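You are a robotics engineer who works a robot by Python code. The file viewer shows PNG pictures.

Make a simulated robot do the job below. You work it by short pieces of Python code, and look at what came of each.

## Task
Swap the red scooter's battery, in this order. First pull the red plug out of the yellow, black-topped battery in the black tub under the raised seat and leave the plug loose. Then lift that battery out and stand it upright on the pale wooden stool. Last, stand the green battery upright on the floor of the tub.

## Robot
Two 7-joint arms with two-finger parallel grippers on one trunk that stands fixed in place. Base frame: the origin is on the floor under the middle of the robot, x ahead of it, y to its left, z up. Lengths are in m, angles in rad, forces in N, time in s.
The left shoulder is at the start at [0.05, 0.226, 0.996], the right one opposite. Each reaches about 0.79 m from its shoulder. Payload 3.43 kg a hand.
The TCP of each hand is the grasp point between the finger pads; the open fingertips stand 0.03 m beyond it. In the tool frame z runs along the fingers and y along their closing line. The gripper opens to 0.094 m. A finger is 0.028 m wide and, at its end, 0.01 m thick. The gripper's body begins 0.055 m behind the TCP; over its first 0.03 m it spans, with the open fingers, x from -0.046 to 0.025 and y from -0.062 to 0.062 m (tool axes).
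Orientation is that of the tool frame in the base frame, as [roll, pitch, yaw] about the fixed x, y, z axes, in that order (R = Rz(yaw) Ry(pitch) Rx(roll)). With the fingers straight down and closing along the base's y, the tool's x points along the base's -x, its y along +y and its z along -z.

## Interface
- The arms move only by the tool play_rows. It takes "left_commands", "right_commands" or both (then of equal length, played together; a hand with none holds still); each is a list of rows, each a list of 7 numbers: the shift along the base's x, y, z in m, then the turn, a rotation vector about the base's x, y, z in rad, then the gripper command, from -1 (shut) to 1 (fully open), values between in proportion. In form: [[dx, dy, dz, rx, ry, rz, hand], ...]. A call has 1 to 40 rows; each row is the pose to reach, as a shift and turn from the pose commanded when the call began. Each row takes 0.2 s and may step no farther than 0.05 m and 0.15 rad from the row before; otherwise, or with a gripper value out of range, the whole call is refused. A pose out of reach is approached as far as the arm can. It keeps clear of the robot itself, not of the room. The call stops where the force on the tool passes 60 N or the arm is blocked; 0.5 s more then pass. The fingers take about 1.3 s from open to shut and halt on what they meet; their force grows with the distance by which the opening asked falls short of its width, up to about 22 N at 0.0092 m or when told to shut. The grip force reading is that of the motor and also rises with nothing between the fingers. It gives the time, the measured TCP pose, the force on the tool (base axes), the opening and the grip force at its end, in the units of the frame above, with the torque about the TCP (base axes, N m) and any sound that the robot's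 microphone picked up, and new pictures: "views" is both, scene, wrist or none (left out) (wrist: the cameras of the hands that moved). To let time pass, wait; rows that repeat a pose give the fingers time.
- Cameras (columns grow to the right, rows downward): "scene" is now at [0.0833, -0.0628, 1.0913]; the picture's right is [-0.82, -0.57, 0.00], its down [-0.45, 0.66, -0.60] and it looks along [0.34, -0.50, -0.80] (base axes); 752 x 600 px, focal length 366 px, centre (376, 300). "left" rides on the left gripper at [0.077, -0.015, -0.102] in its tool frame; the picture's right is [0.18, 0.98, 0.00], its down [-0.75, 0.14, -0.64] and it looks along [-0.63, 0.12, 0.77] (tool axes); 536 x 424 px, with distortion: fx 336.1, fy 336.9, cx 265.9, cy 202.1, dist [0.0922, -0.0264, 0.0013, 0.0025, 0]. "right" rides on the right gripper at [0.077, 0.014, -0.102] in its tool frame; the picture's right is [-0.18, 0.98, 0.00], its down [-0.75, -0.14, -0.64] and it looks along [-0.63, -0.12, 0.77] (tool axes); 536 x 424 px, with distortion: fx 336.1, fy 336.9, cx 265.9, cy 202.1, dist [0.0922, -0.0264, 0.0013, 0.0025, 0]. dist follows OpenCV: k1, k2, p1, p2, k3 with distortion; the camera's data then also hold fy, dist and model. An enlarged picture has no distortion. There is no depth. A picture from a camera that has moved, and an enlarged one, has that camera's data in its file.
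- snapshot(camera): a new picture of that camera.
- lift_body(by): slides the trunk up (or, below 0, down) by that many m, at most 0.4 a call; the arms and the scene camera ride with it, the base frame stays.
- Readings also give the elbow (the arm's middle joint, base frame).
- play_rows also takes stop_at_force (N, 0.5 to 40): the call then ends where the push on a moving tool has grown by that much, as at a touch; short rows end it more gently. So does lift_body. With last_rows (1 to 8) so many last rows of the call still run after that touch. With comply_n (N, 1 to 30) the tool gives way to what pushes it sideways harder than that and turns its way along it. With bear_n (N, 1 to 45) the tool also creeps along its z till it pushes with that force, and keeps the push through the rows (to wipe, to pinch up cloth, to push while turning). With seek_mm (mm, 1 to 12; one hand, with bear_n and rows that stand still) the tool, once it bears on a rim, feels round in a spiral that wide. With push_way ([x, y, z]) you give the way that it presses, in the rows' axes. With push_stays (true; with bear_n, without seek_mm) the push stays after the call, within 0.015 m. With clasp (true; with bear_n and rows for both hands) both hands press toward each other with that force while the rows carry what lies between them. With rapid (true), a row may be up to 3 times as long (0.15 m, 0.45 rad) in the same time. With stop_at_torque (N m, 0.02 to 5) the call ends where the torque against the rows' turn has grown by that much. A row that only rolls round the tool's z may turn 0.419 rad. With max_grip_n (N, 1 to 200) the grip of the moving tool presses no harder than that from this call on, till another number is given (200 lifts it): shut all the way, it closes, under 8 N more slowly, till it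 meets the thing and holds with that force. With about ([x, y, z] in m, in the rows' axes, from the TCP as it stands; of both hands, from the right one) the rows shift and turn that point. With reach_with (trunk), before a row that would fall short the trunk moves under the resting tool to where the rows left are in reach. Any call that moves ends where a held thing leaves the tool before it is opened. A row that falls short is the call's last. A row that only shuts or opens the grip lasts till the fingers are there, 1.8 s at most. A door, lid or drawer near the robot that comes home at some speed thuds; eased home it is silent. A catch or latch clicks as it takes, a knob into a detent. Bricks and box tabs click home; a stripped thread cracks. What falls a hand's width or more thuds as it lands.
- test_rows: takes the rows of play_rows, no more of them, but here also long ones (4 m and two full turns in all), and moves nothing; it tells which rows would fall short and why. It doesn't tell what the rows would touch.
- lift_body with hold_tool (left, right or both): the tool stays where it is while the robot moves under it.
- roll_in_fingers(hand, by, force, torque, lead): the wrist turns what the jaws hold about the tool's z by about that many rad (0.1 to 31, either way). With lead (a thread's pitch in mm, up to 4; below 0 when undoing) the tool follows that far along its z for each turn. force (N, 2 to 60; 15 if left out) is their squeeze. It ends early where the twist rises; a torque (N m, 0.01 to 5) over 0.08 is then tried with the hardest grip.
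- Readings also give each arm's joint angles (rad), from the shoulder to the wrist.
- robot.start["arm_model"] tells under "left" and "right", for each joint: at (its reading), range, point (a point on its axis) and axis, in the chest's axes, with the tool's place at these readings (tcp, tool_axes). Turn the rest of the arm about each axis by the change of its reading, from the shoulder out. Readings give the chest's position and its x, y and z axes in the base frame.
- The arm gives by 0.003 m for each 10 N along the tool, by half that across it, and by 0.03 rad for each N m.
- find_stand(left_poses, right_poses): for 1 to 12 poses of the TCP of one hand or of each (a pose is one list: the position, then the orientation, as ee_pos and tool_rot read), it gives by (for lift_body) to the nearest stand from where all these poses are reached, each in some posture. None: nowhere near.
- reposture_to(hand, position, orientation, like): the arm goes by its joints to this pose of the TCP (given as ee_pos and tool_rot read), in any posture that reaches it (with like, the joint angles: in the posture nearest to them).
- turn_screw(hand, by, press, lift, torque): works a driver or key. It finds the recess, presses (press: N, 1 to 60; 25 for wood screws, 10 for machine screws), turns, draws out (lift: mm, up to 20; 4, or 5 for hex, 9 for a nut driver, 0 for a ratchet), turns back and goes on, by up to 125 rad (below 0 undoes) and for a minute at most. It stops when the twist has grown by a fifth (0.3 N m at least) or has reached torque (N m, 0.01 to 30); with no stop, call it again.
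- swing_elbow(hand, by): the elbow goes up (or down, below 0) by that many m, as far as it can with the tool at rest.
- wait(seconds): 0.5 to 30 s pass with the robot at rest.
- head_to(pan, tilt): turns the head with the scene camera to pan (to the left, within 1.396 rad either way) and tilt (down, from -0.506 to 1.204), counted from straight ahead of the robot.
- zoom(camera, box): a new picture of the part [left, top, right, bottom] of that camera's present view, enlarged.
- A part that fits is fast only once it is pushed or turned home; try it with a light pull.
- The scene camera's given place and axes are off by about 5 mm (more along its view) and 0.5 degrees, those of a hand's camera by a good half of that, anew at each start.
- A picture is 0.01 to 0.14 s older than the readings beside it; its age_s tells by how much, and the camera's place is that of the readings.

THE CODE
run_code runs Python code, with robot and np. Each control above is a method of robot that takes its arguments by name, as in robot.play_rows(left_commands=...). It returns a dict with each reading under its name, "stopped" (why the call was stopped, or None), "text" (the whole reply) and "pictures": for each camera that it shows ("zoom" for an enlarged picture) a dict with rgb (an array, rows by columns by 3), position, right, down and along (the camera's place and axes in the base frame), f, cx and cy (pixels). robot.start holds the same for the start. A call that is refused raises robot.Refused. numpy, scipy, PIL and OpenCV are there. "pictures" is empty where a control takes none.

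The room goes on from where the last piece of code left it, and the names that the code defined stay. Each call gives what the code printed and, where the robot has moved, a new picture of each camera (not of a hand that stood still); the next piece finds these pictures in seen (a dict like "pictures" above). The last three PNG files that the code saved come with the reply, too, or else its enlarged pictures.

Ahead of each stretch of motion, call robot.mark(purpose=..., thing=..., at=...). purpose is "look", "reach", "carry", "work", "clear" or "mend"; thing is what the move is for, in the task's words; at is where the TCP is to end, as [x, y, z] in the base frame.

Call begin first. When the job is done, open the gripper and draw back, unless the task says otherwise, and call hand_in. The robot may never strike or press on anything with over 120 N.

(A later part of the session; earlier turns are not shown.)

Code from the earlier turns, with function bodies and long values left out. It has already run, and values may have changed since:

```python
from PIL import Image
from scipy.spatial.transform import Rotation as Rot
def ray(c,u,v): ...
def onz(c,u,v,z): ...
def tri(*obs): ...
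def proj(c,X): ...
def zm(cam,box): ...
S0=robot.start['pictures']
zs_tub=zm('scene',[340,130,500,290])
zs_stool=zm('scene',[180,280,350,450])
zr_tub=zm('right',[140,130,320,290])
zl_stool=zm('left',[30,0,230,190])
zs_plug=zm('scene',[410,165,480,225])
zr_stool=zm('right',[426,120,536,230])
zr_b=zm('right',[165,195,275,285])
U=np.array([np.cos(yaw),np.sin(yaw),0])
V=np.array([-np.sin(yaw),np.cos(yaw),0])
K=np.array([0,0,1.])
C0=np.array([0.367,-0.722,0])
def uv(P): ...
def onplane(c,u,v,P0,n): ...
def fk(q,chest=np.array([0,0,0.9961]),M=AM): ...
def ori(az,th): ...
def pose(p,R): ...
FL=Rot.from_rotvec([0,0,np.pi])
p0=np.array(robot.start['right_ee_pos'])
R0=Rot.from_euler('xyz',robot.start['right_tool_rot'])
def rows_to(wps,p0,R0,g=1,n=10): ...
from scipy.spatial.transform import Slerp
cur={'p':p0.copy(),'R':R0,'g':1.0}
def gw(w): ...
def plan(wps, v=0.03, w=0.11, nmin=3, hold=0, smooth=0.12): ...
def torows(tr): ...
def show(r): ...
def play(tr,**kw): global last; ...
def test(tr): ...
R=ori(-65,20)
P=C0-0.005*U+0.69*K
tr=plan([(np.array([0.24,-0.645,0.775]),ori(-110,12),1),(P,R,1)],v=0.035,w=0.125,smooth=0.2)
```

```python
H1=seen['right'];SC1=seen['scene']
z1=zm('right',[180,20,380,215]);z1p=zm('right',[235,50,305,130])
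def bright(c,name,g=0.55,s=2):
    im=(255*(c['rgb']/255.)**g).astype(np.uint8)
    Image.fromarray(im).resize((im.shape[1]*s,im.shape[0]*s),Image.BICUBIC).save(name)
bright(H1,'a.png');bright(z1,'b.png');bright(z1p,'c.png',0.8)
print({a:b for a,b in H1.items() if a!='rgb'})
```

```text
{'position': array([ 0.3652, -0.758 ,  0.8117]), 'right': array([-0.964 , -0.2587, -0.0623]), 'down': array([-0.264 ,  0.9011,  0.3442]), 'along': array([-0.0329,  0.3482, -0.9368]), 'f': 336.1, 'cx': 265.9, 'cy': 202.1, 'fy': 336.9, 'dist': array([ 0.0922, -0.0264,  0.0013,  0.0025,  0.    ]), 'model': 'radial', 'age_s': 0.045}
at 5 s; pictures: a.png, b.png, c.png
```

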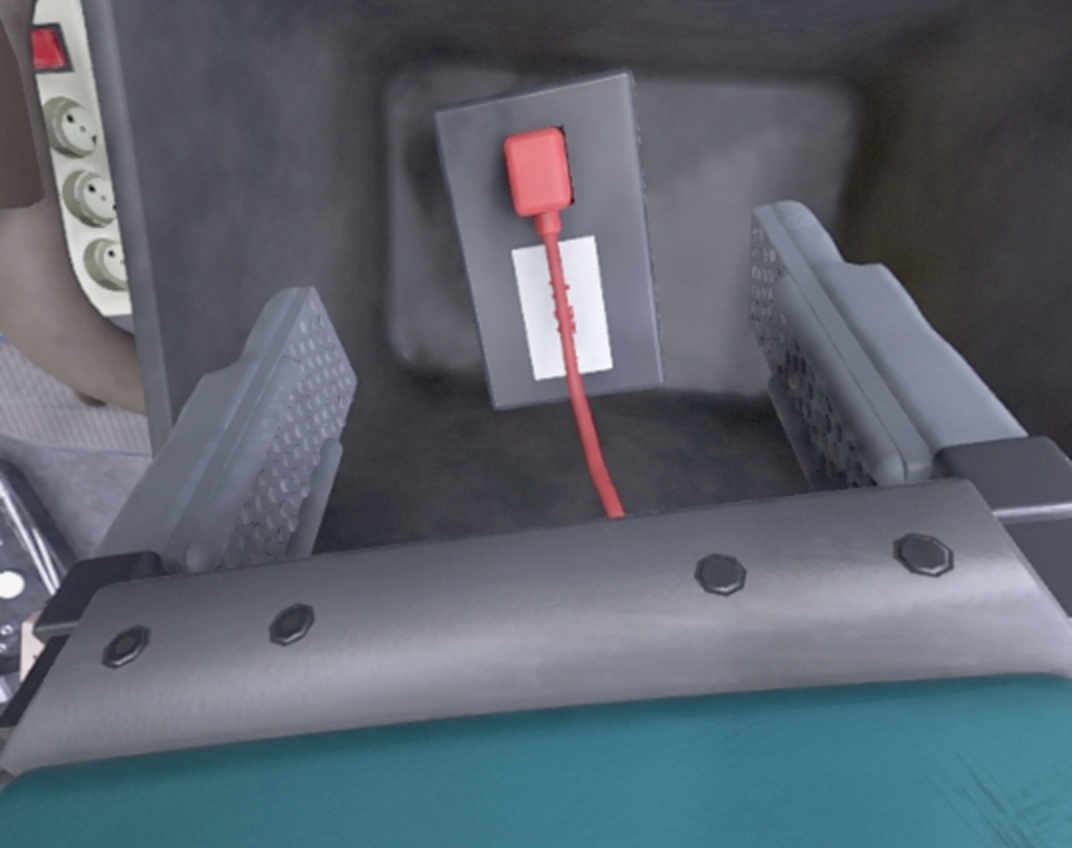

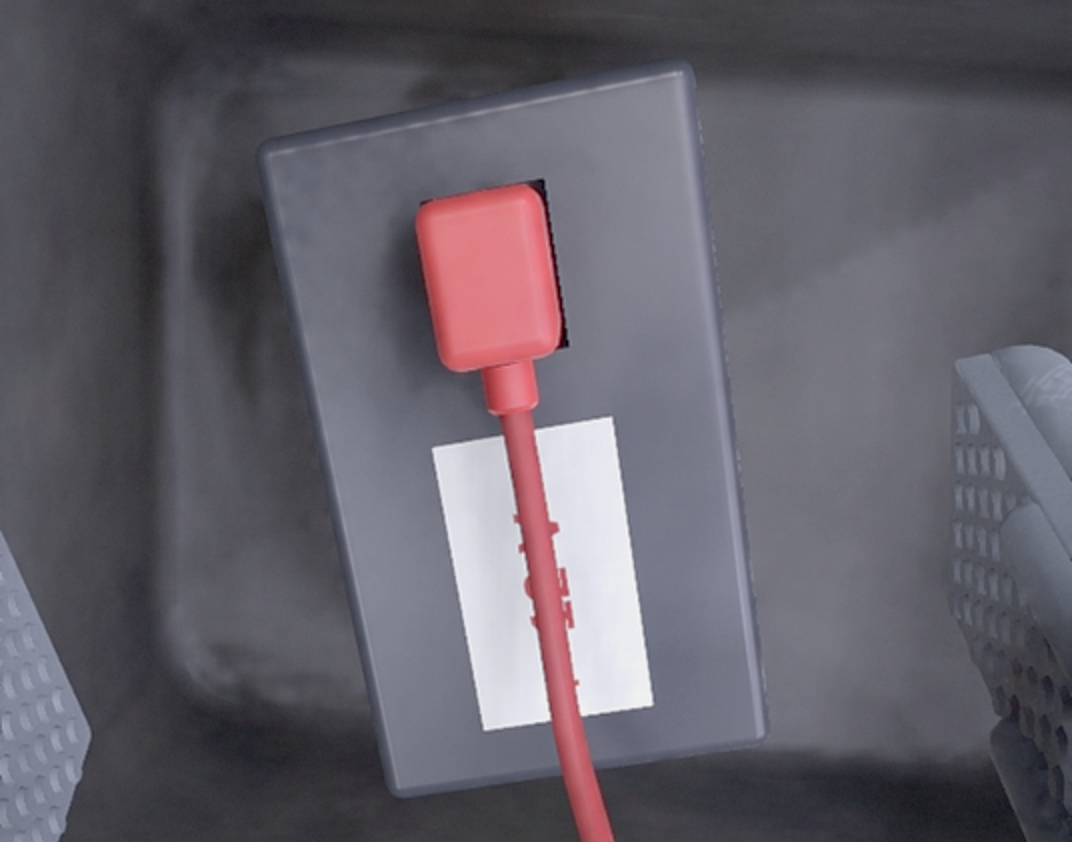

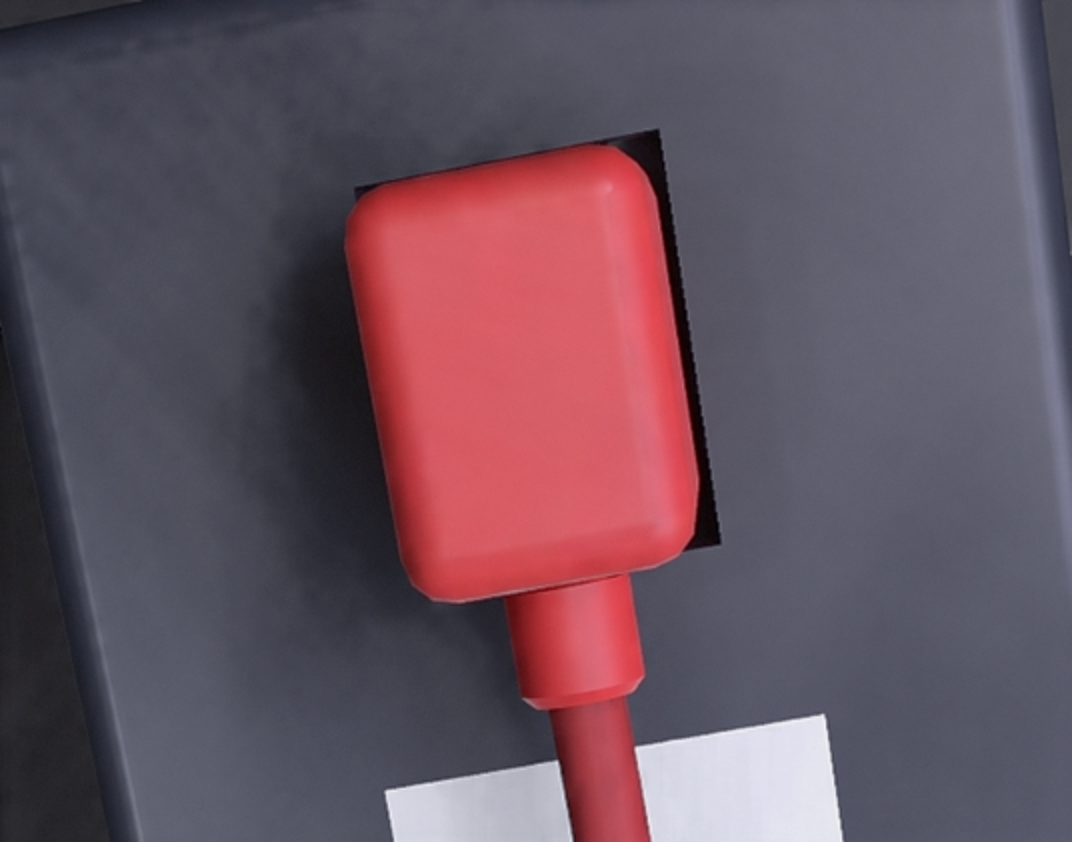

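```python
h=lambda u,v:(u/2-0.25,v/2-0.25)
print(tri((z1,*h(612,417)),(zr_b,186,305)))
print(tri((z1,*h(654,705)),(zr_b,304,245)))
print(tri((z1,*h(484,731)),(zr_b,363,295)))
print('scene',tri((z1,*h(612,417)),(zs_plug,368,333)),tri((z1,*h(432,449)),(zs_plug,239,321)))
for z in (0.55,0.555,0.56):
    A=np.array([onz(z1,*h(*p),z) for p in [(255,143),(693,58),(768,745),(391,799)]])
    Lb=np.array([onz(z1,*h(*p),z) for p in [(432,449),(612,417),(654,705),(484,731)]])
    Sk=np.array([onz(z1p,*h(*p),z) for p in [(355,188),(660,129),(721,544)]])
    d=(A[0]+A[1]-A[2]-A[3])
    print(z,'centre',A.mean(0),'yaw',np.degrees(np.arctan2(d[1],d[0])),[np.linalg.norm(A[i]-A[(i+1)%4]).round(4) for i in range(4)],'label',[np.linalg.norm(Lb[i]-Lb[(i+1)%4]).round(4) for i in range(4)],'socket',(Sk[0]+Sk[2])/2)
print('plug top',onz(z1p,*h(520,372),0.583))
print('floor',uv([onz(H1,*h(*p),0.47) for p in [(385,60),(862,88),(830,400),(388,365)]]))
print('front rim',uv([onz(H1,*h(*p),0.61) for p in [(115,20),(172,430)]]))
print('fingertips')
for p in [(313,288),(356,378),(753,208),(750,320)]:
    Rm=cur['R'].as_matrix();P=np.array(last['right_ee_pos'])
    print(Rm.T@(onplane(H1,*h(*p),P+0.03*Rm[:,2],Rm[:,2])-P))
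```

```text
(array([ 0.3516, -0.7345,  0.5656]), [0.0007, 0.0007])
(array([ 0.3308, -0.6898,  0.5656]), [0.0004, 0.0004])
(array([ 0.3577, -0.6771,  0.5653]), [0.0005, 0.0005])
scene (array([ 0.3517, -0.7324,  0.5528]), [0.0005, 0.0005]) (array([ 0.3793, -0.7193,  0.5526]), [0.0002, 0.0002])
0.55 centre [ 0.3631 -0.7212  0.55  ] yaw -65.17234752795939 [np.float64(0.0717), np.float64(0.1158), np.float64(0.071), np.float64(0.1161)] label [np.float64(0.0315), np.float64(0.0522), np.float64(0.0317), np.float64(0.0522)] socket [ 0.3764 -0.7492  0.55  ]
0.555 centre [ 0.3631 -0.7219  0.555 ] yaw -65.17234752795943 [np.float64(0.0703), np.float64(0.1136), np.float64(0.0696), np.float64(0.1138)] label [np.float64(0.0309), np.float64(0.0512), np.float64(0.0311), np.float64(0.0512)] socket [ 0.3761 -0.7494  0.555 ]
0.56 centre [ 0.3631 -0.7226  0.56  ] yaw -65.17234752795942 [np.float64(0.0689), np.float64(0.1114), np.float64(0.0683), np.float64(0.1116)] label [np.float64(0.0303), np.float64(0.0502), np.float64(0.0304), np.float64(0.0502)] socket [ 0.3759 -0.7495  0.56  ]
plug top [ 0.3761 -0.7498  0.583 ]
floor [[ 0.0856  0.0636  0.47  ]
 [ 0.0351 -0.1421  0.47  ]
 [-0.1089 -0.1267  0.47  ]
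 [-0.0543  0.0988  0.47  ]]
front rim [[ 0.0841  0.0991  0.61  ]
 [-0.0298  0.1278  0.61  ]]
fingertips
[ 0.0111 -0.0452  0.03  ]
[-0.0143 -0.0447  0.03  ]
[0.0118 0.0492 0.03  ]
[-0.0151  0.0493  0.03  ]
at 5 s; pictures: none, as the robot has not moved
```

```python
PL=np.array([0.3783,-0.7502,0])
R=ori(-65.2,20)
tr=plan([(PL-0.007*U+0.602*K,R,gw(0.05))],v=0.02,nmin=6)
if test(tr):
    robot.mark(purpose='reach',thing='red plug',at=list(map(float,PL-0.007*U+0.595*K)))
    r=play(tr)
    z2=zm('right',[170,110,370,290]);bright(z2,'b.png',0.7)
```

```text
6 rows: every row is in reach
clock: 6.3
right_ee_pos: [0.375, -0.7421, 0.6031]
right_tool_rot: [3.141, -0.352, -1.136]
right_contact_force: [-0.3, -0.8, -0.6]
right_wrist_torque: [0.01, 0.02, 0.02]
right_opening: 0.0499
right_grasp_force: 0.0
right_joint angles: [0.588, 0.77, 0.611, 0.552, 0.086, -1.127, -2.934]
right_elbow: [0.1818, -0.4458, 0.8305]
right joints allow a turn about the tool's z of: [6.283, -0.175]
trunk travel left (down, up): [-0.023, 0.243]
chest position: [-0.0015, 0.0006, 0.9953]
aim [ 0.3753 -0.7439  0.602 ] rot err [-0.0029 -0.0007  0.0018]
at 6 s; pictures: scene, right, b.png
```

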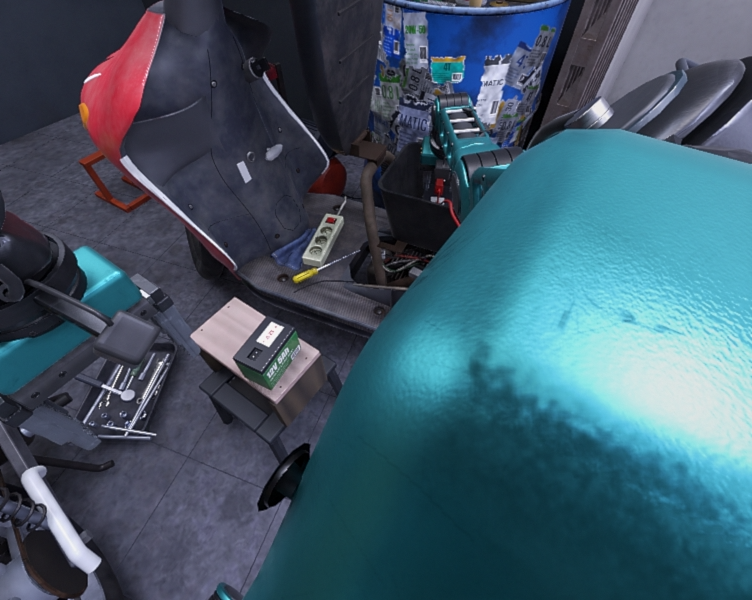

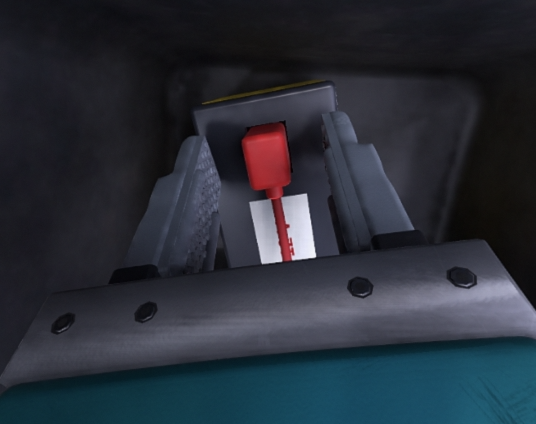

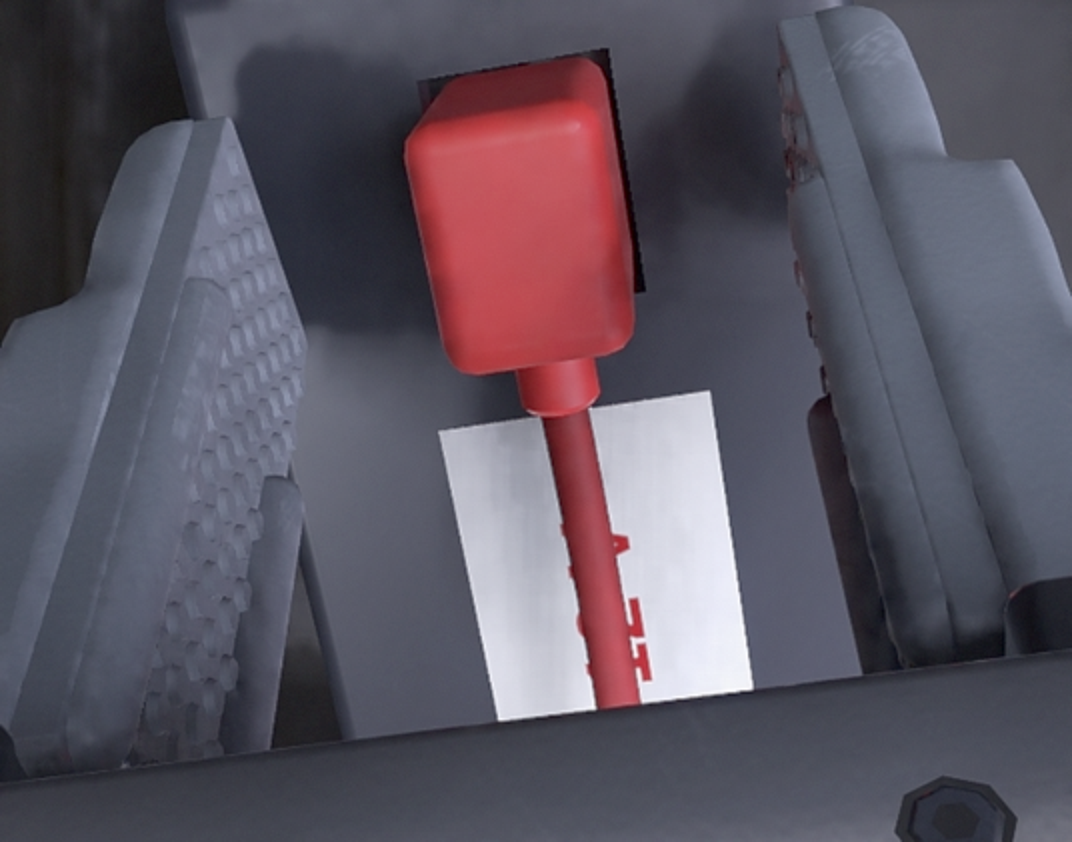

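```python
H2=seen['right']
print(tri((z1,*h(612,417)),(z2,*h(709,391))),tri((z1,*h(432,449)),(z2,*h(439,432))))
print(tri((z1p,*h(660,129)),(z2,*h(608,48))),tri((z1p,*h(721,544)),(z2,*h(646,291))),tri((z1p,*h(355,188)),(z2,*h(417,81))))
for z in (0.55,0.555,0.56,0.565):
    print(z,np.linalg.norm(onz(z1,*h(612,417),z)-onz(z1,*h(432,449),z)),np.linalg.norm(onz(z2,*h(709,391),z)-onz(z2,*h(439,432),z)),(onz(z2,*h(417,81),z)+onz(z2,*h(646,291),z))/2)
# lead: match the two start pictures by nearest rays
ls=[(312,270),(305,370),(335,385),(360,368),(395,360),(425,380),(435,430),(450,490),(480,550),(505,595)]
lr=np.array([(205,371),(240,357),(275,346),(300,352),(330,358),(360,348),(380,335),(388,305),(383,260),(374,215),(364,160),(358,110),(354,72)],float)
lr=np.array([np.interp(np.linspace(0,len(lr)-1,300),np.arange(len(lr)),lr[:,k]) for k in (0,1)]).T
for c,p in [(zs_plug,p) for p in ls]+[(zs_tub,(520,360))]:
    res=[tri((c,*p),(zr_tub,*q)) for q in lr];e=np.array([x[1][0] for x in res])
    print(p,[(int(i),uv(res[i][0]).round(3).tolist(),e[i]) for i in range(1,299) if e[i]<e[i-1] and e[i]<=e[i+1] and e[i]==e[max(0,i-20):i+20].min()])
for z in (0.5,0.53,0.56,0.59,0.62): print(z,'anchor',onz(zr_tub,354,72,z),uv(onz(zr_tub,354,72,z)))
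zs2=zm('scene',[350,130,510,300])
zr0=S0['right'];bright(zr0,'a.png',0.7)
bright(zs2,'b.png',0.7,1)
```

```text
(array([ 0.3516, -0.7338,  0.5637]), [0.0003, 0.0003]) (array([ 0.3784, -0.7208,  0.5626]), [0.0005, 0.0005])
(array([ 0.3719, -0.7655,  0.5659]), [0.0003, 0.0003]) (array([ 0.3612, -0.7424,  0.5634]), [0.0004, 0.0004]) (array([ 0.3896, -0.7571,  0.5639]), [0.0005, 0.0005])
0.55 0.03153942569768163 0.03191012402164386 [ 0.375 -0.747  0.55 ]
0.555 0.030936838275104555 0.03099579382045059 [ 0.375 -0.748  0.555]
0.56 0.030334250852527535 0.030081463619257325 [ 0.375  -0.7491  0.56  ]
0.565 0.02973166342995051 0.02916713341806416 [ 0.375  -0.7501  0.565 ]
(312, 270) [(14, [-0.004, -0.002, 0.573], np.float64(0.0001))]
(305, 370) [(102, [-0.082, -0.002, 0.606], np.float64(0.0))]
(335, 385) [(114, [-0.096, -0.008, 0.613], np.float64(0.0))]
(360, 368) [(108, [-0.095, -0.012, 0.617], np.float64(0.0))]
(395, 360) [(108, [-0.1, -0.018, 0.624], np.float64(0.0))]
(425, 380) [(123, [-0.114, -0.024, 0.631], np.float64(0.0))]
(435, 430) [(151, [-0.129, -0.027, 0.631], np.float64(0.0))]
(450, 490) [(172, [-0.136, -0.031, 0.622], np.float64(0.0))]
(480, 550) [(189, [-0.141, -0.039, 0.612], np.float64(0.0))]
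(505, 595) [(202, [-0.143, -0.045, 0.604], np.float64(0.0001))]
(520, 360) [(206, [-0.144, -0.047, 0.6], np.float64(0.0001))]
0.5 anchor [ 0.2288 -0.6184  0.5   ] [-0.1523 -0.0815  0.5   ]
0.53 anchor [ 0.2101 -0.6145  0.53  ] [-0.1637 -0.0968  0.53  ]
0.56 anchor [ 0.1914 -0.6106  0.56  ] [-0.1751 -0.1121  0.56  ]
0.59 anchor [ 0.1728 -0.6068  0.59  ] [-0.1865 -0.1273  0.59  ]
0.62 anchor [ 0.1541 -0.6029  0.62  ] [-0.1979 -0.1426  0.62  ]
at 6 s; pictures: a.png, b.png
```

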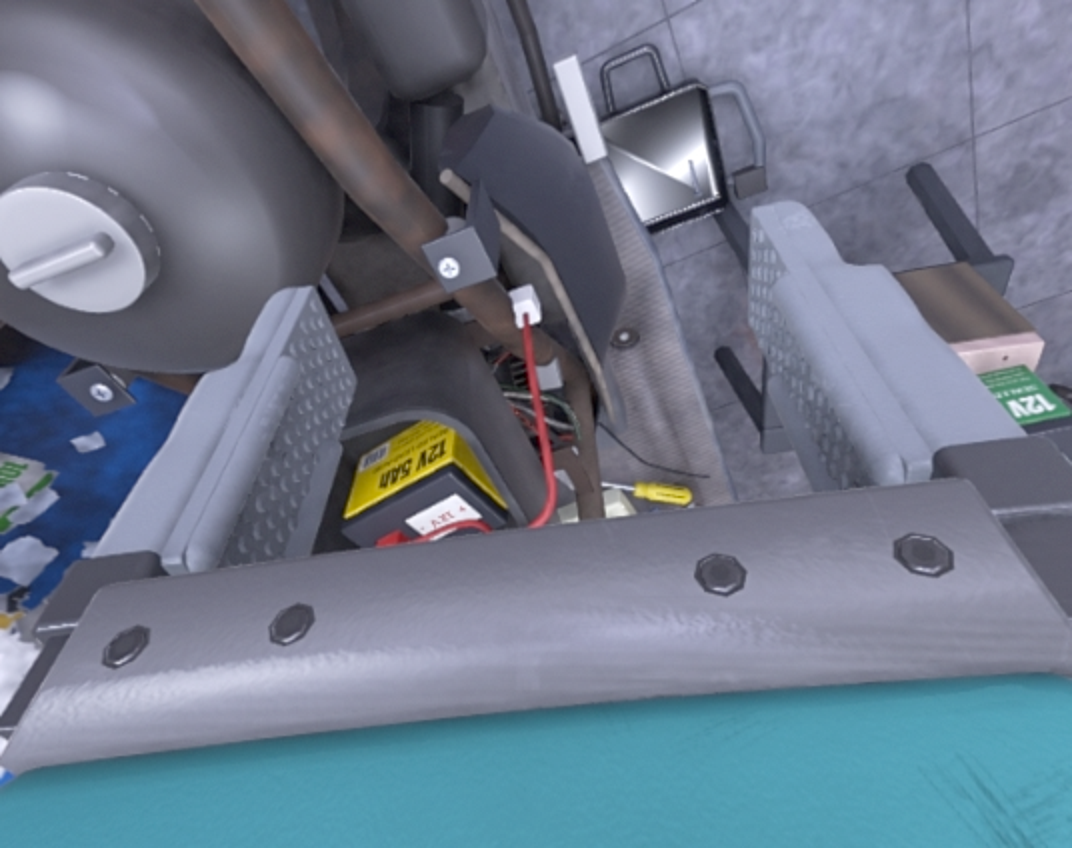

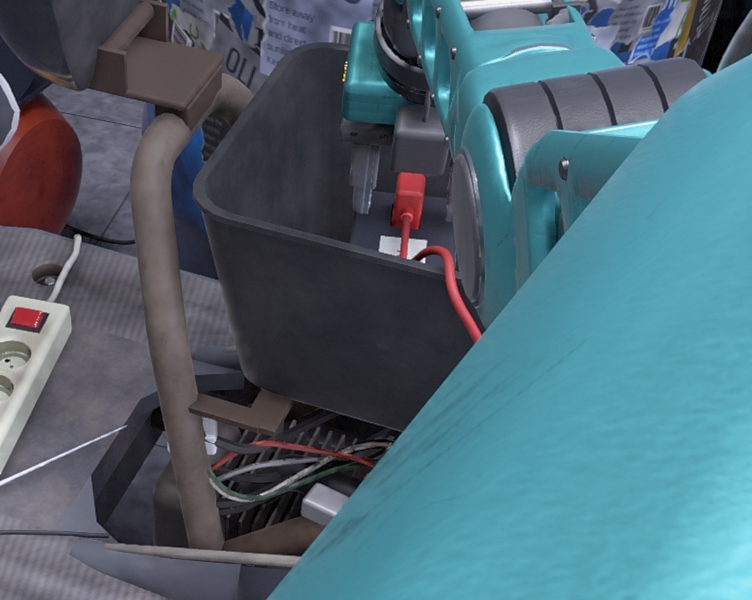

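```python
P=PL-0.007*U+0.596*K-0.0005*V
tr=plan([(P,R,gw(0.036))],nmin=2)+[(P,R,-1),(P,R,-1)]
r=play(tr)
if not r['stopped'] and 0.012<r['right_opening']<0.022:
    robot.mark(purpose='work',thing='red plug',at=list(map(float,P+0.035*K)))
    r=play(plan([(P+0.035*K,R,-1)],v=0.007))
    bright(zm('scene',[400,150,490,230]),'b.png',0.7,1)
```

```text
clock: 7.7
right_ee_pos: [0.3758, -0.7432, 0.5958]
right_tool_rot: [-3.141, -0.352, -1.136]
right_contact_force: [2.0, 0.2, 0.0]
right_mean force: [0.94, 0.43, 0.08]
right_wrist_torque: [0.01, -0.02, 0.0]
right_opening: 0.0168
right_grasp_force: 22.2
right_joint angles: [0.597, 0.771, 0.607, 0.518, 0.086, -1.101, -2.936]
right_elbow: [0.1807, -0.4446, 0.8297]
right joints allow a turn about the tool's z of: [6.283, -0.175]
trunk travel left (down, up): [-0.023, 0.243]
chest position: [-0.0015, 0.0006, 0.9953]
aim [ 0.3749 -0.7441  0.596 ] rot err [-0.0024 -0.0017  0.0022]
clock: 9.4
right_ee_pos: [0.3739, -0.743, 0.6309]
right_tool_rot: [3.141, -0.352, -1.136]
right_contact_force: [0.5, -0.5, -0.5]
right_wrist_torque: [-0.02, -0.01, 0.01]
right_opening: 0.0168
right_grasp_force: 21.8
right_joint angles: [0.553, 0.77, 0.62, 0.684, 0.103, -1.239, -2.925]
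right_elbow: [0.1753, -0.4454, 0.8221]
right joints allow a turn about the tool's z of: [6.283, -0.175]
trunk travel left (down, up): [-0.023, 0.243]
chest position: [-0.0015, 0.0006, 0.9953]
heard: pop
aim [ 0.3749 -0.7441  0.631 ] rot err [-0.0029 -0.0007  0.0018]
at 9 s; pictures: scene, right, b.png
```

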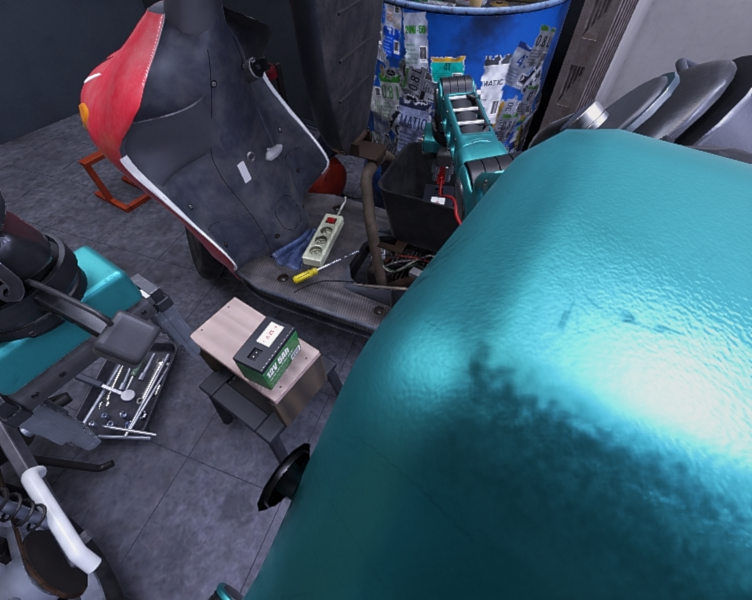

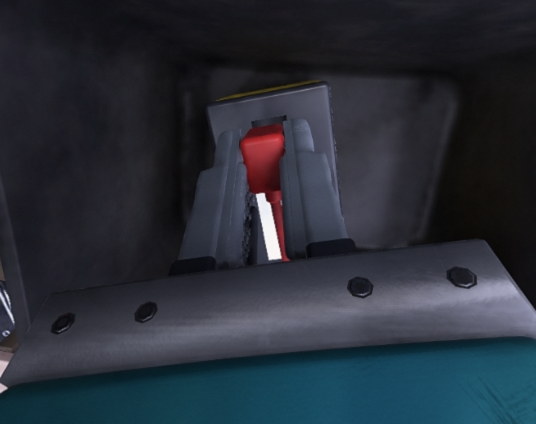

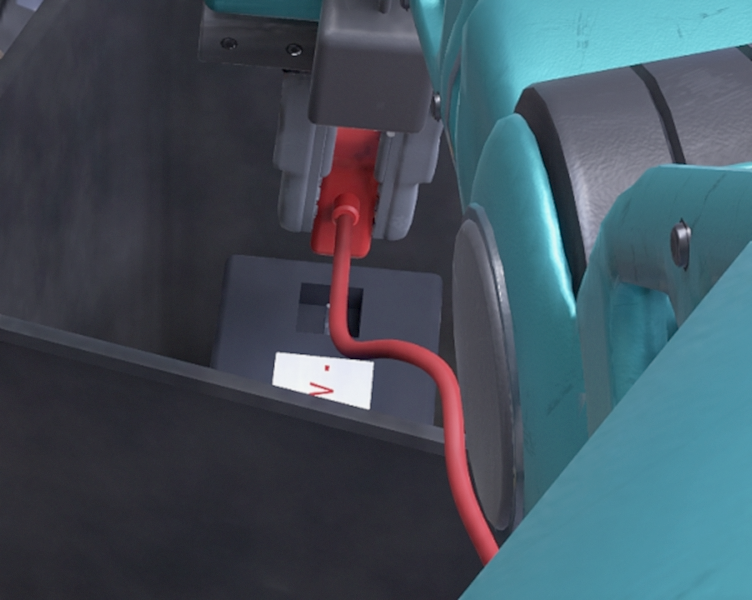

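```python
H3=seen['right']
for n,a,b in [('bracket corner',(307,458),(414,248)),('bracket tip',(216,432),(443,303)),('grey box',(336,535),(400,165)),('cover edge',(125,582),(470,232))]:
    X,e=tri((zs_tub,*a),(zr_tub,*b));print(n,X,uv(X),e)
X,e=tri((S0['scene'],294,280),(S0['right'],346,248));print('driver end',X,uv(X),e)
X,e=tri((S0['scene'],379,311),(S0['right'],312,168));print('bolt',X,uv(X),e)
for p,z in [((175,170),0.58),((200,420),0.46),((232,575),0.36)]: print('tube',uv(onz(zs_tub,*p,z)))
print('tub lower edge',uv([onz(zs_tub,*p,0.465) for p in [(275,405),(440,460)]]))
print('rim',uv([onz(zs_tub,*p,0.612) for p in [(220,205),(240,232),(555,312)]]))
```

```text
bracket corner [ 0.3867 -0.6069  0.4672] [-0.096   0.0665  0.4672] [0.0053, 0.0053]
bracket tip [ 0.4484 -0.5953  0.464 ] [-0.0804  0.1273  0.464 ] [0.0044, 0.0044]
grey box [ 0.3628 -0.6106  0.4059] [-0.1028  0.0432  0.4059] [0.0058, 0.0058]
cover edge [ 0.5136 -0.5658  0.3108] [-0.0796  0.1989  0.3108] [0.0149, 0.0149]
driver end [ 0.6562 -0.4826  0.3034] [-0.0948  0.3633  0.3034] [0.0047, 0.0047]
bolt [ 0.4074 -0.5433  0.2805] [-0.1449  0.1121  0.2805] [0.0045, 0.0045]
tube [0.0222 0.1697 0.58  ]
tube [-0.0729  0.138   0.46  ]
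tube [-0.1174  0.1084  0.36  ]
tub lower edge [[-0.056   0.091   0.465 ]
 [-0.0882 -0.0191  0.465 ]]
rim [[-0.0531  0.1288  0.612 ]
 [-0.0759  0.1136  0.612 ]
 [-0.1158 -0.0625  0.612 ]]
at 9 s; pictures: none, as the robot has not moved
```

```python
W=lambda u,v,z:C0+u*U+v*V+z*K
R2=ori(-25,15)
tr=plan([(W(0.0,0.005,0.695),ori(-63,20),-1),(W(-0.165,0.065,0.705),ori(-32,16),-1),(W(-0.185,0.07,0.62),R2,-1)],v=0.03,smooth=0.1)
print(uv([t[0] for t in tr]))
if test(tr):
    robot.mark(purpose='carry',thing='red plug',at=list(map(float,W(-0.185,0.05,0.48))))
    r=play(tr)
    zs3=zm('scene',[320,170,480,340]);bright(zs3,'b.png',0.7,1)
```

```text
[[ 0.0218 -0.0017  0.6352]
 [ 0.0172 -0.0003  0.6479]
 [ 0.0093  0.0022  0.6687]
 [-0.0069  0.0077  0.6886]
 [-0.0321  0.0167  0.6969]
 [-0.0617  0.0275  0.6987]
 [-0.0914  0.0382  0.7005]
 [-0.121   0.049   0.7023]
 [-0.1487  0.059   0.7013]
 [-0.167   0.0652  0.6866]
 [-0.1757  0.0677  0.6595]
 [-0.1809  0.069   0.6375]
 [-0.184   0.0697  0.6244]
 [-0.185   0.07    0.62  ]]
14 rows: every row is in reach
clock: 12.6
right_ee_pos: [0.3521, -0.5244, 0.62]
right_tool_rot: [-3.139, -0.265, -0.435]
right_contact_force: [0.6, 0.7, 0.3]
right_wrist_torque: [0.01, -0.03, 0.04]
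right_opening: 0.0168
right_grasp_force: 22.4
right_joint angles: [-0.288, 0.883, 0.29, 1.703, 0.82, -1.344, -2.777]
right_elbow: [0.0166, -0.4639, 0.8076]
right joints allow a turn about the tool's z of: [6.283, -0.524]
trunk travel left (down, up): [-0.023, 0.243]
chest position: [-0.0014, 0.0005, 0.9954]
aim [ 0.3523 -0.5247  0.62  ] rot err [ 0.0009 -0.004   0.002 ]
at 13 s; pictures: scene, right, b.png
```

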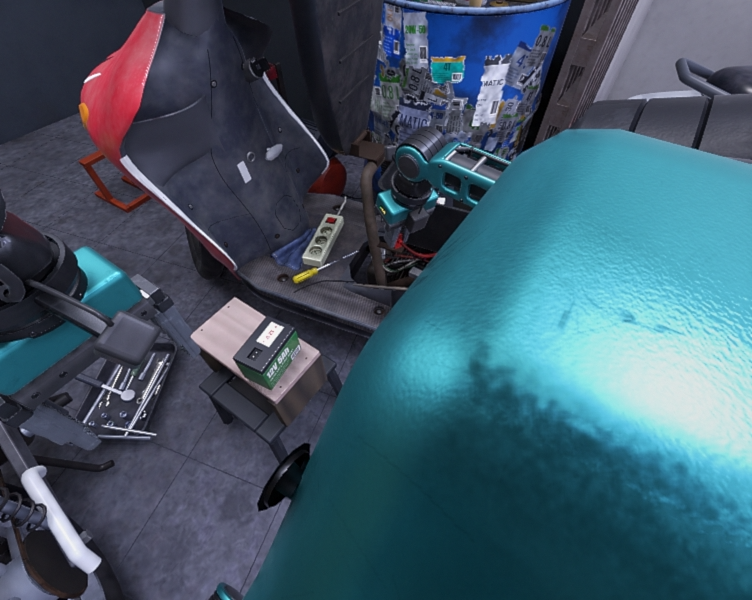

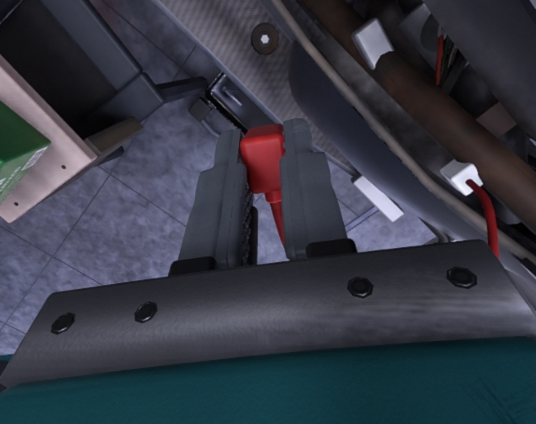

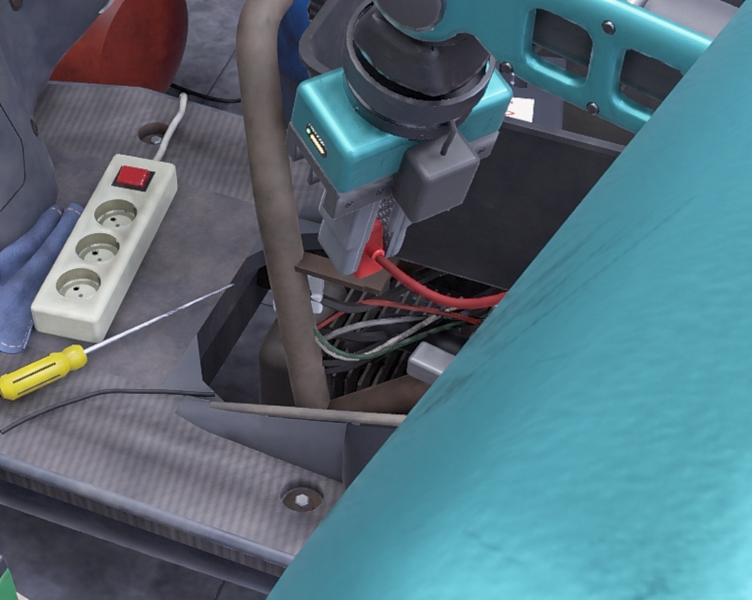

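```python
H4=seen['right']
for n,a,b in [('anchor',(469,182),(zr_tub,354,72)),('bolt',(265,39),(S0['right'],312,168)),('grey box',(371,43),(zr_tub,384,150)),('peg',(378,199),(S0['right'],290,54))]:
    X,e=tri((H4,*a),b);print(n,X,uv(X),e)
lr=np.array([(445,176),(500,222),(545,258),(580,340),(615,425)],float)/2
lr=np.array([np.interp(np.linspace(0,len(lr)-1,200),np.arange(len(lr)),lr[:,k]) for k in (0,1)]).T
for p in [(285,15),(310,50),(350,97),(400,157),(440,196),(480,224)]:
    res=[tri((H4,*p),(S0['right'],*q)) for q in lr];i=np.argmin([x[1][0] for x in res]);print(p,i,uv(res[i][0]),res[i][1])
z4=zm('right',[0,40,170,230]);bright(H4,'a.png',0.6);bright(z4,'b.png',0.8)
```

```text
anchor [ 0.2316 -0.617   0.4947] [-0.1524 -0.0783  0.4947] [0.0021, 0.0021]
bolt [ 0.4037 -0.5425  0.2933] [-0.1471  0.1091  0.2933] [0.0028, 0.0028]
grey box [ 0.3451 -0.6179  0.4172] [-0.1036  0.0242  0.4172] [0.003, 0.003]
peg [ 0.1571 -0.5575  0.3143] [-0.2378 -0.1207  0.3143] [0.0033, 0.0033]
(285, 15) 199 [-0.1247  0.0978  0.4344] [0.0005, 0.0005]
(310, 50) 196 [-0.1362  0.0696  0.461 ] [0.0, 0.0]
(350, 97) 175 [-0.1482  0.0255  0.4649] [0.0, 0.0]
(400, 157) 148 [-0.1652 -0.0307  0.479 ] [0.0, 0.0]
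(440, 196) 108 [-0.1765 -0.0844  0.469 ] [0.0, 0.0]
(480, 224) 76 [-0.1782 -0.1199  0.4806] [0.0, 0.0]
at 13 s; pictures: a.png, b.png
```

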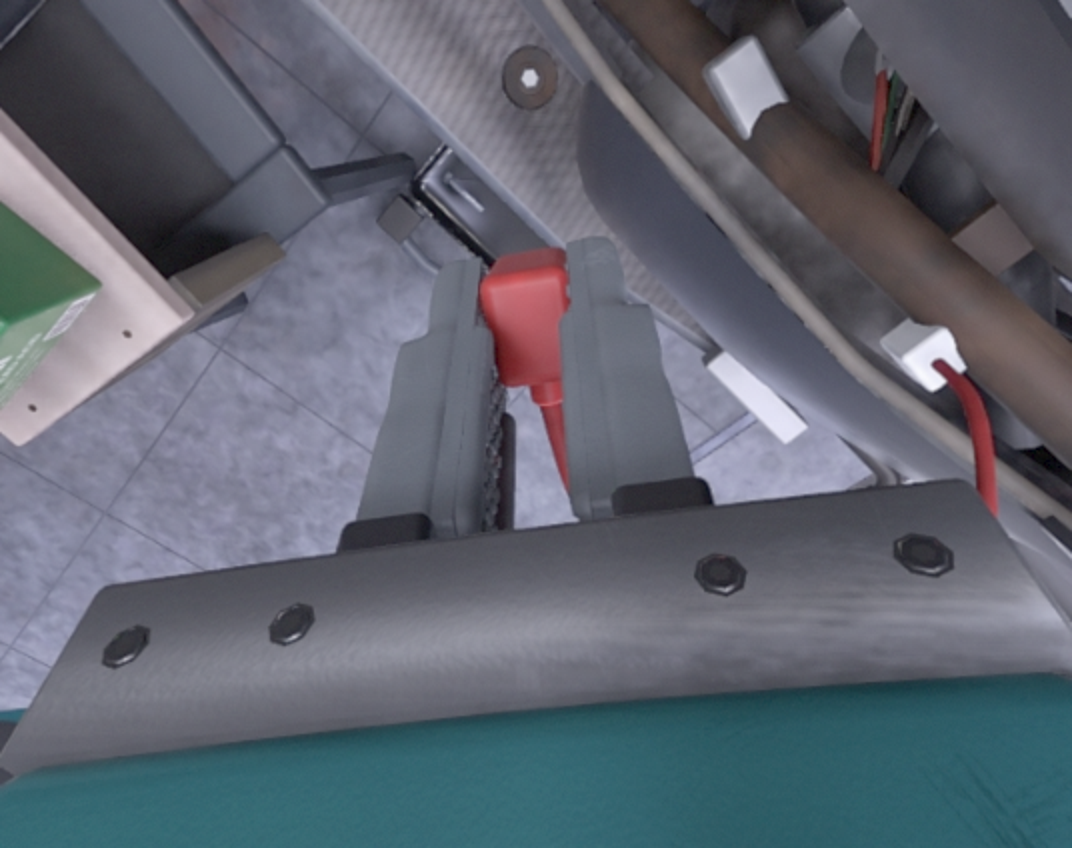

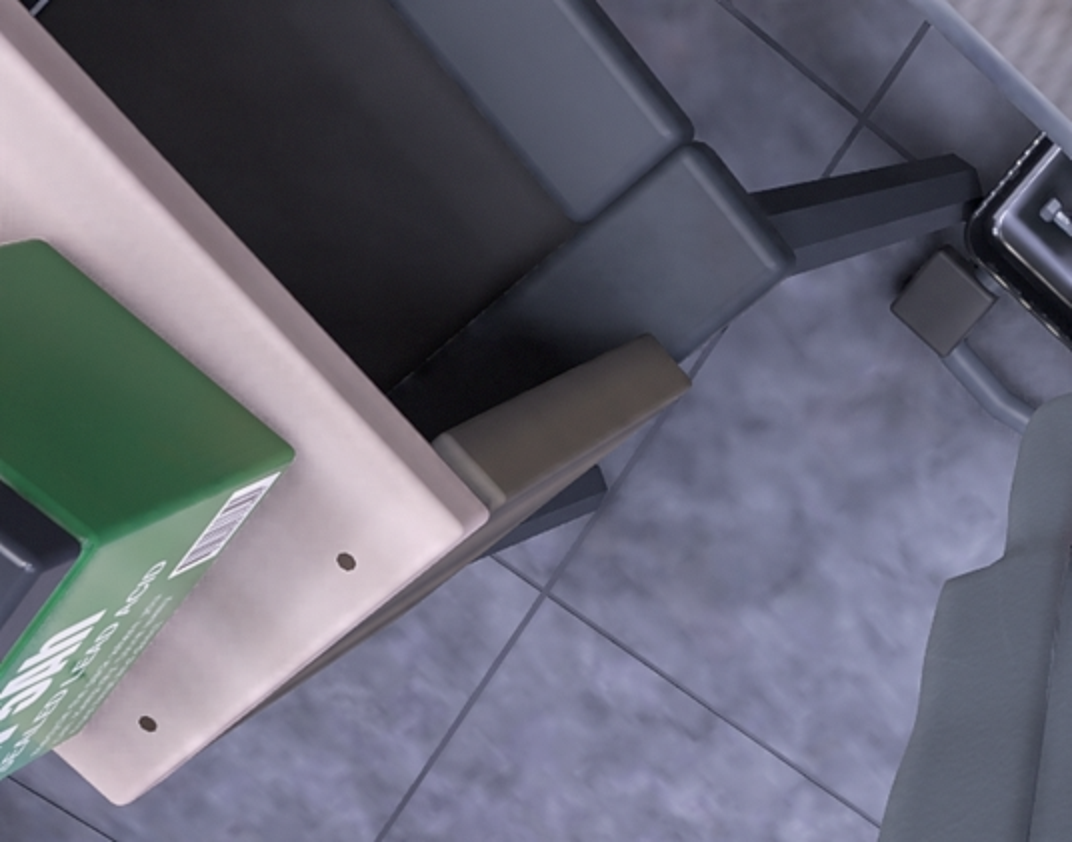

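```python
Pd=W(-0.24,0.04,0.395)
tr=plan([(W(-0.235,0.05,0.53),R2,-1),(Pd,R2,-1)],v=0.03,smooth=0.2)
if test(tr):
    robot.mark(purpose='carry',thing='red plug',at=list(map(float,Pd)))
    r=play(tr)
    zs3=zm('scene',[320,220,460,360]);bright(zs3,'b.png',0.7,1)
```

```text
11 rows: every row is in reach
clock: 15.1
right_ee_pos: [0.3021, -0.4861, 0.3951]
right_tool_rot: [-3.139, -0.265, -0.435]
right_contact_force: [-0.4, -0.4, 0.0]
right_wrist_torque: [0.0, 0.02, 0.0]
right_opening: 0.0168
right_grasp_force: 21.7
right_joint angles: [-0.168, 0.71, -0.23, 1.148, 0.696, -0.693, -2.761]
right_elbow: [0.0275, -0.4222, 0.7594]
right joints allow a turn about the tool's z of: [6.283, -2.618]
trunk travel left (down, up): [-0.023, 0.243]
chest position: [0.0001, -0.0, 0.9963]
aim [ 0.3018 -0.4876  0.395 ] rot err [ 0.0009 -0.004   0.002 ]
at 15 s; pictures: scene, right, b.png
```

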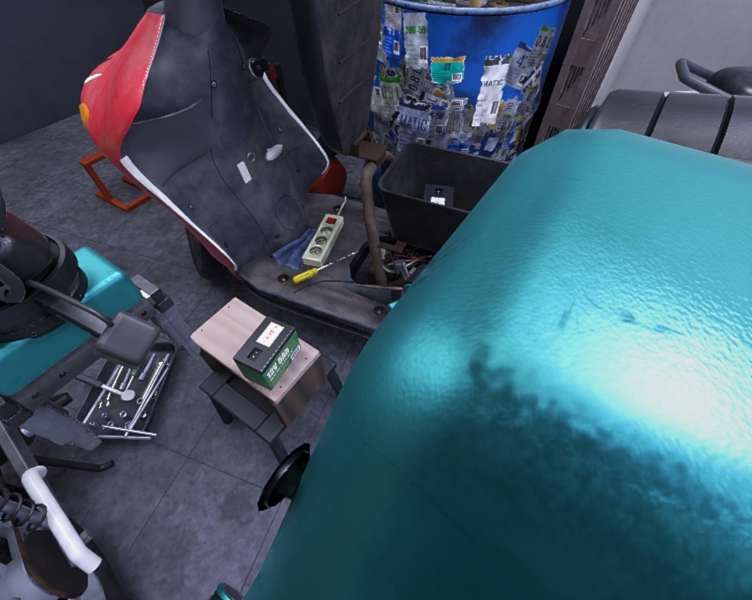

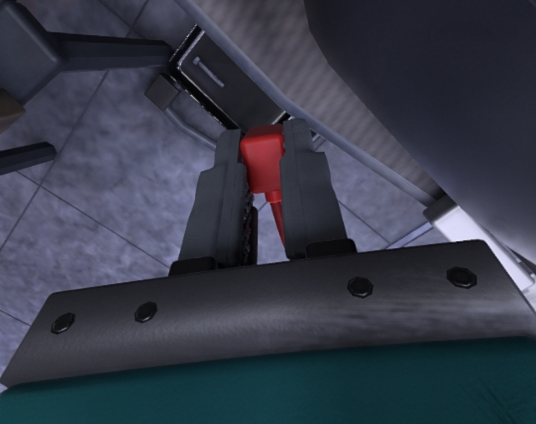

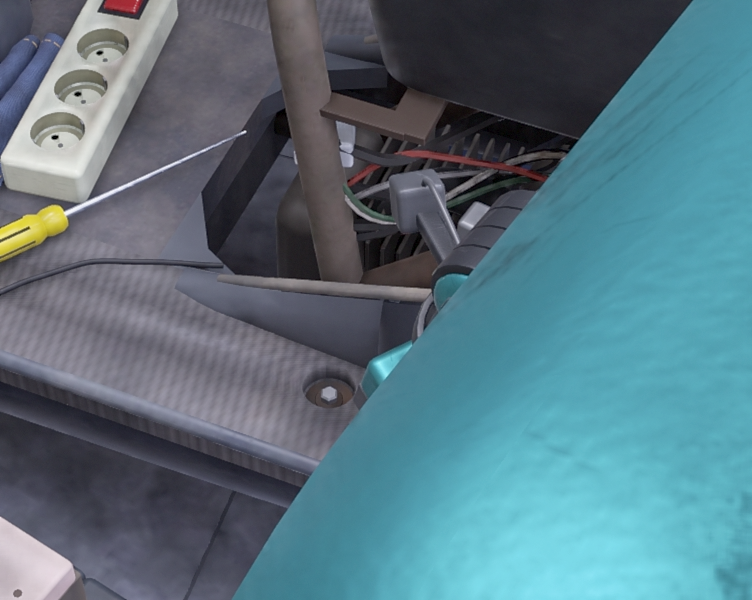

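```python
zs_tub2=zm('scene',[370,130,520,260])
robot.mark(purpose='clear',thing='red plug',at=list(map(float,W(-0.21,0.045,0.68))))
tr=[(Pd,R2,gw(0.05)),(Pd,R2,gw(0.05))]
cur['g']=gw(0.05)
tr+=plan([(W(-0.24,0.055,0.55),R2,gw(0.07)),(W(-0.21,0.045,0.68),ori(-35,16),1)],v=0.035,smooth=0.2)
if test(tr):
    r=play(tr)
bright(zs_tub2,'b.png',0.7,1)
```

```text
13 rows: every row is in reach
clock: 18.7
right_ee_pos: [0.3179, -0.5137, 0.6807]
right_tool_rot: [-3.14, -0.281, -0.609]
right_contact_force: [0.3, 0.0, 0.2]
right_wrist_torque: [0.02, -0.02, -0.03]
right_opening: 0.0933
right_grasp_force: 0.1
right_joint angles: [-0.684, 1.096, 0.531, 1.96, 0.963, -1.314, -2.379]
right_elbow: [-0.0173, -0.5008, 0.8854]
right joints allow a turn about the tool's z of: [6.283, -0.698]
trunk travel left (down, up): [-0.023, 0.243]
chest position: [0.0001, -0.0, 0.9967]
aim [ 0.319  -0.5127  0.68  ] rot err [ 0.0003 -0.0023  0.0023]
at 19 s; pictures: scene, right, b.png
```

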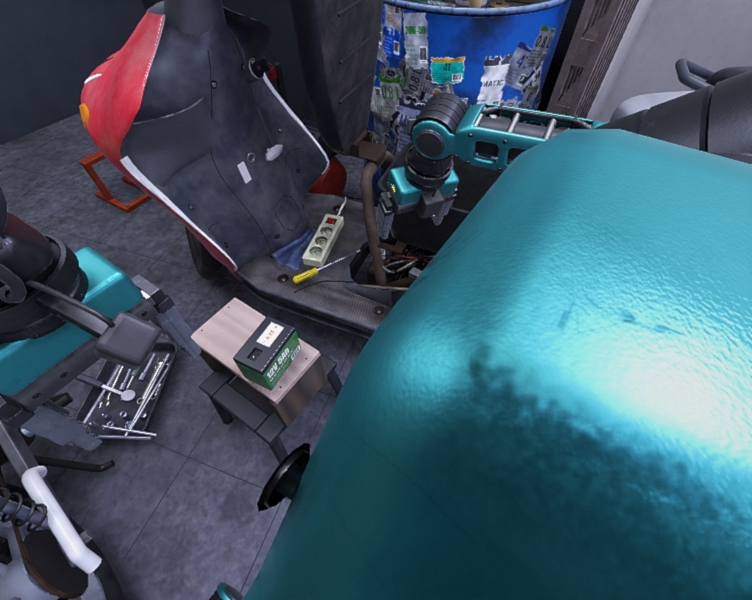

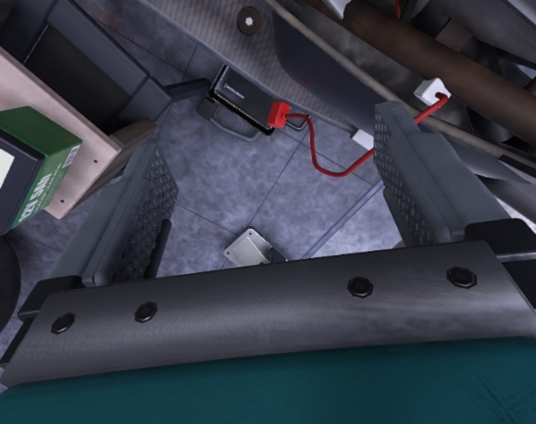

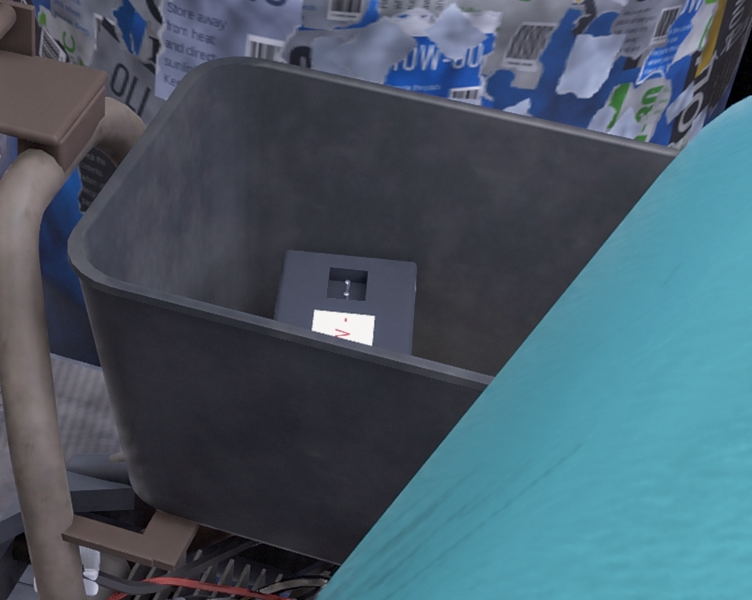

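```python
H5=seen['right'];z5=zm('right',[0,70,150,240]);bright(z5,'b.png',0.8)
print(np.array([onz(zs_tub2,*p,0.56) for p in [(286,251),(417,263),(314,310),(376,316)]]))
print(np.array([onz(zs_plug,*p,0.56) for p in [(176,191),(460,217),(239,321),(368,333)]]))
print('hole1',tri((zs_stool,521.5,276.5),(zl_stool,168.5,46.5),(z4,*h(346,562))))
print('hole2',tri((zs_stool,431,378),(zl_stool,303,73.5),(zr_stool,353,226),(z4,*h(148,723))))
print('hole2 r',tri((zr_stool,353,226),(z4,*h(148,723))))
print('green bottom corner',tri((zs_stool,505,241),(z4,*h(295,456))))
print('green lid corner',tri((zs_stool,486,181),(zl_stool,101,121),(z4,*h(82,543))))
for z in (0.385,):
    print('stool',np.array([onz(zs_stool,*p,z) for p in [(271,60),(570,255),(413,433),(111,199)]]))
    print('stool L',np.array([onz(zl_stool,*p,z) for p in [(116,14),(354,60),(349,405)]]))
```

```text
[[ 0.4106 -0.7446  0.56  ]
 [ 0.3501 -0.774   0.56  ]
 [ 0.3748 -0.7104  0.56  ]
 [ 0.347  -0.7238  0.56  ]]
[[ 0.4119 -0.7449  0.56  ]
 [ 0.3513 -0.7744  0.56  ]
 [ 0.3751 -0.7103  0.56  ]
 [ 0.3485 -0.7233  0.56  ]]
hole1 (array([ 0.4213, -0.287 ,  0.3875]), [0.0024, 0.002, 0.0022])
hole2 (array([ 0.4232, -0.2087,  0.3866]), [0.0044, 0.0014, 0.0062, 0.0029])
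hole2 r (array([ 0.422 , -0.2165,  0.3953]), [0.0023, 0.0023])
green bottom corner (array([ 0.4468, -0.2978,  0.3871]), [0.0024, 0.0024])
green lid corner (array([ 0.4466, -0.2999,  0.4583]), [0.0033, 0.002, 0.0031])
stool [[ 0.6732 -0.3144  0.385 ]
 [ 0.4056 -0.3143  0.385 ]
 [ 0.4053 -0.1762  0.385 ]
 [ 0.6723 -0.1792  0.385 ]]
stool L [[ 0.409  -0.3187  0.385 ]
 [ 0.4084 -0.1772  0.385 ]
 [ 0.6821 -0.1792  0.385 ]]
at 19 s; pictures: b.png
```

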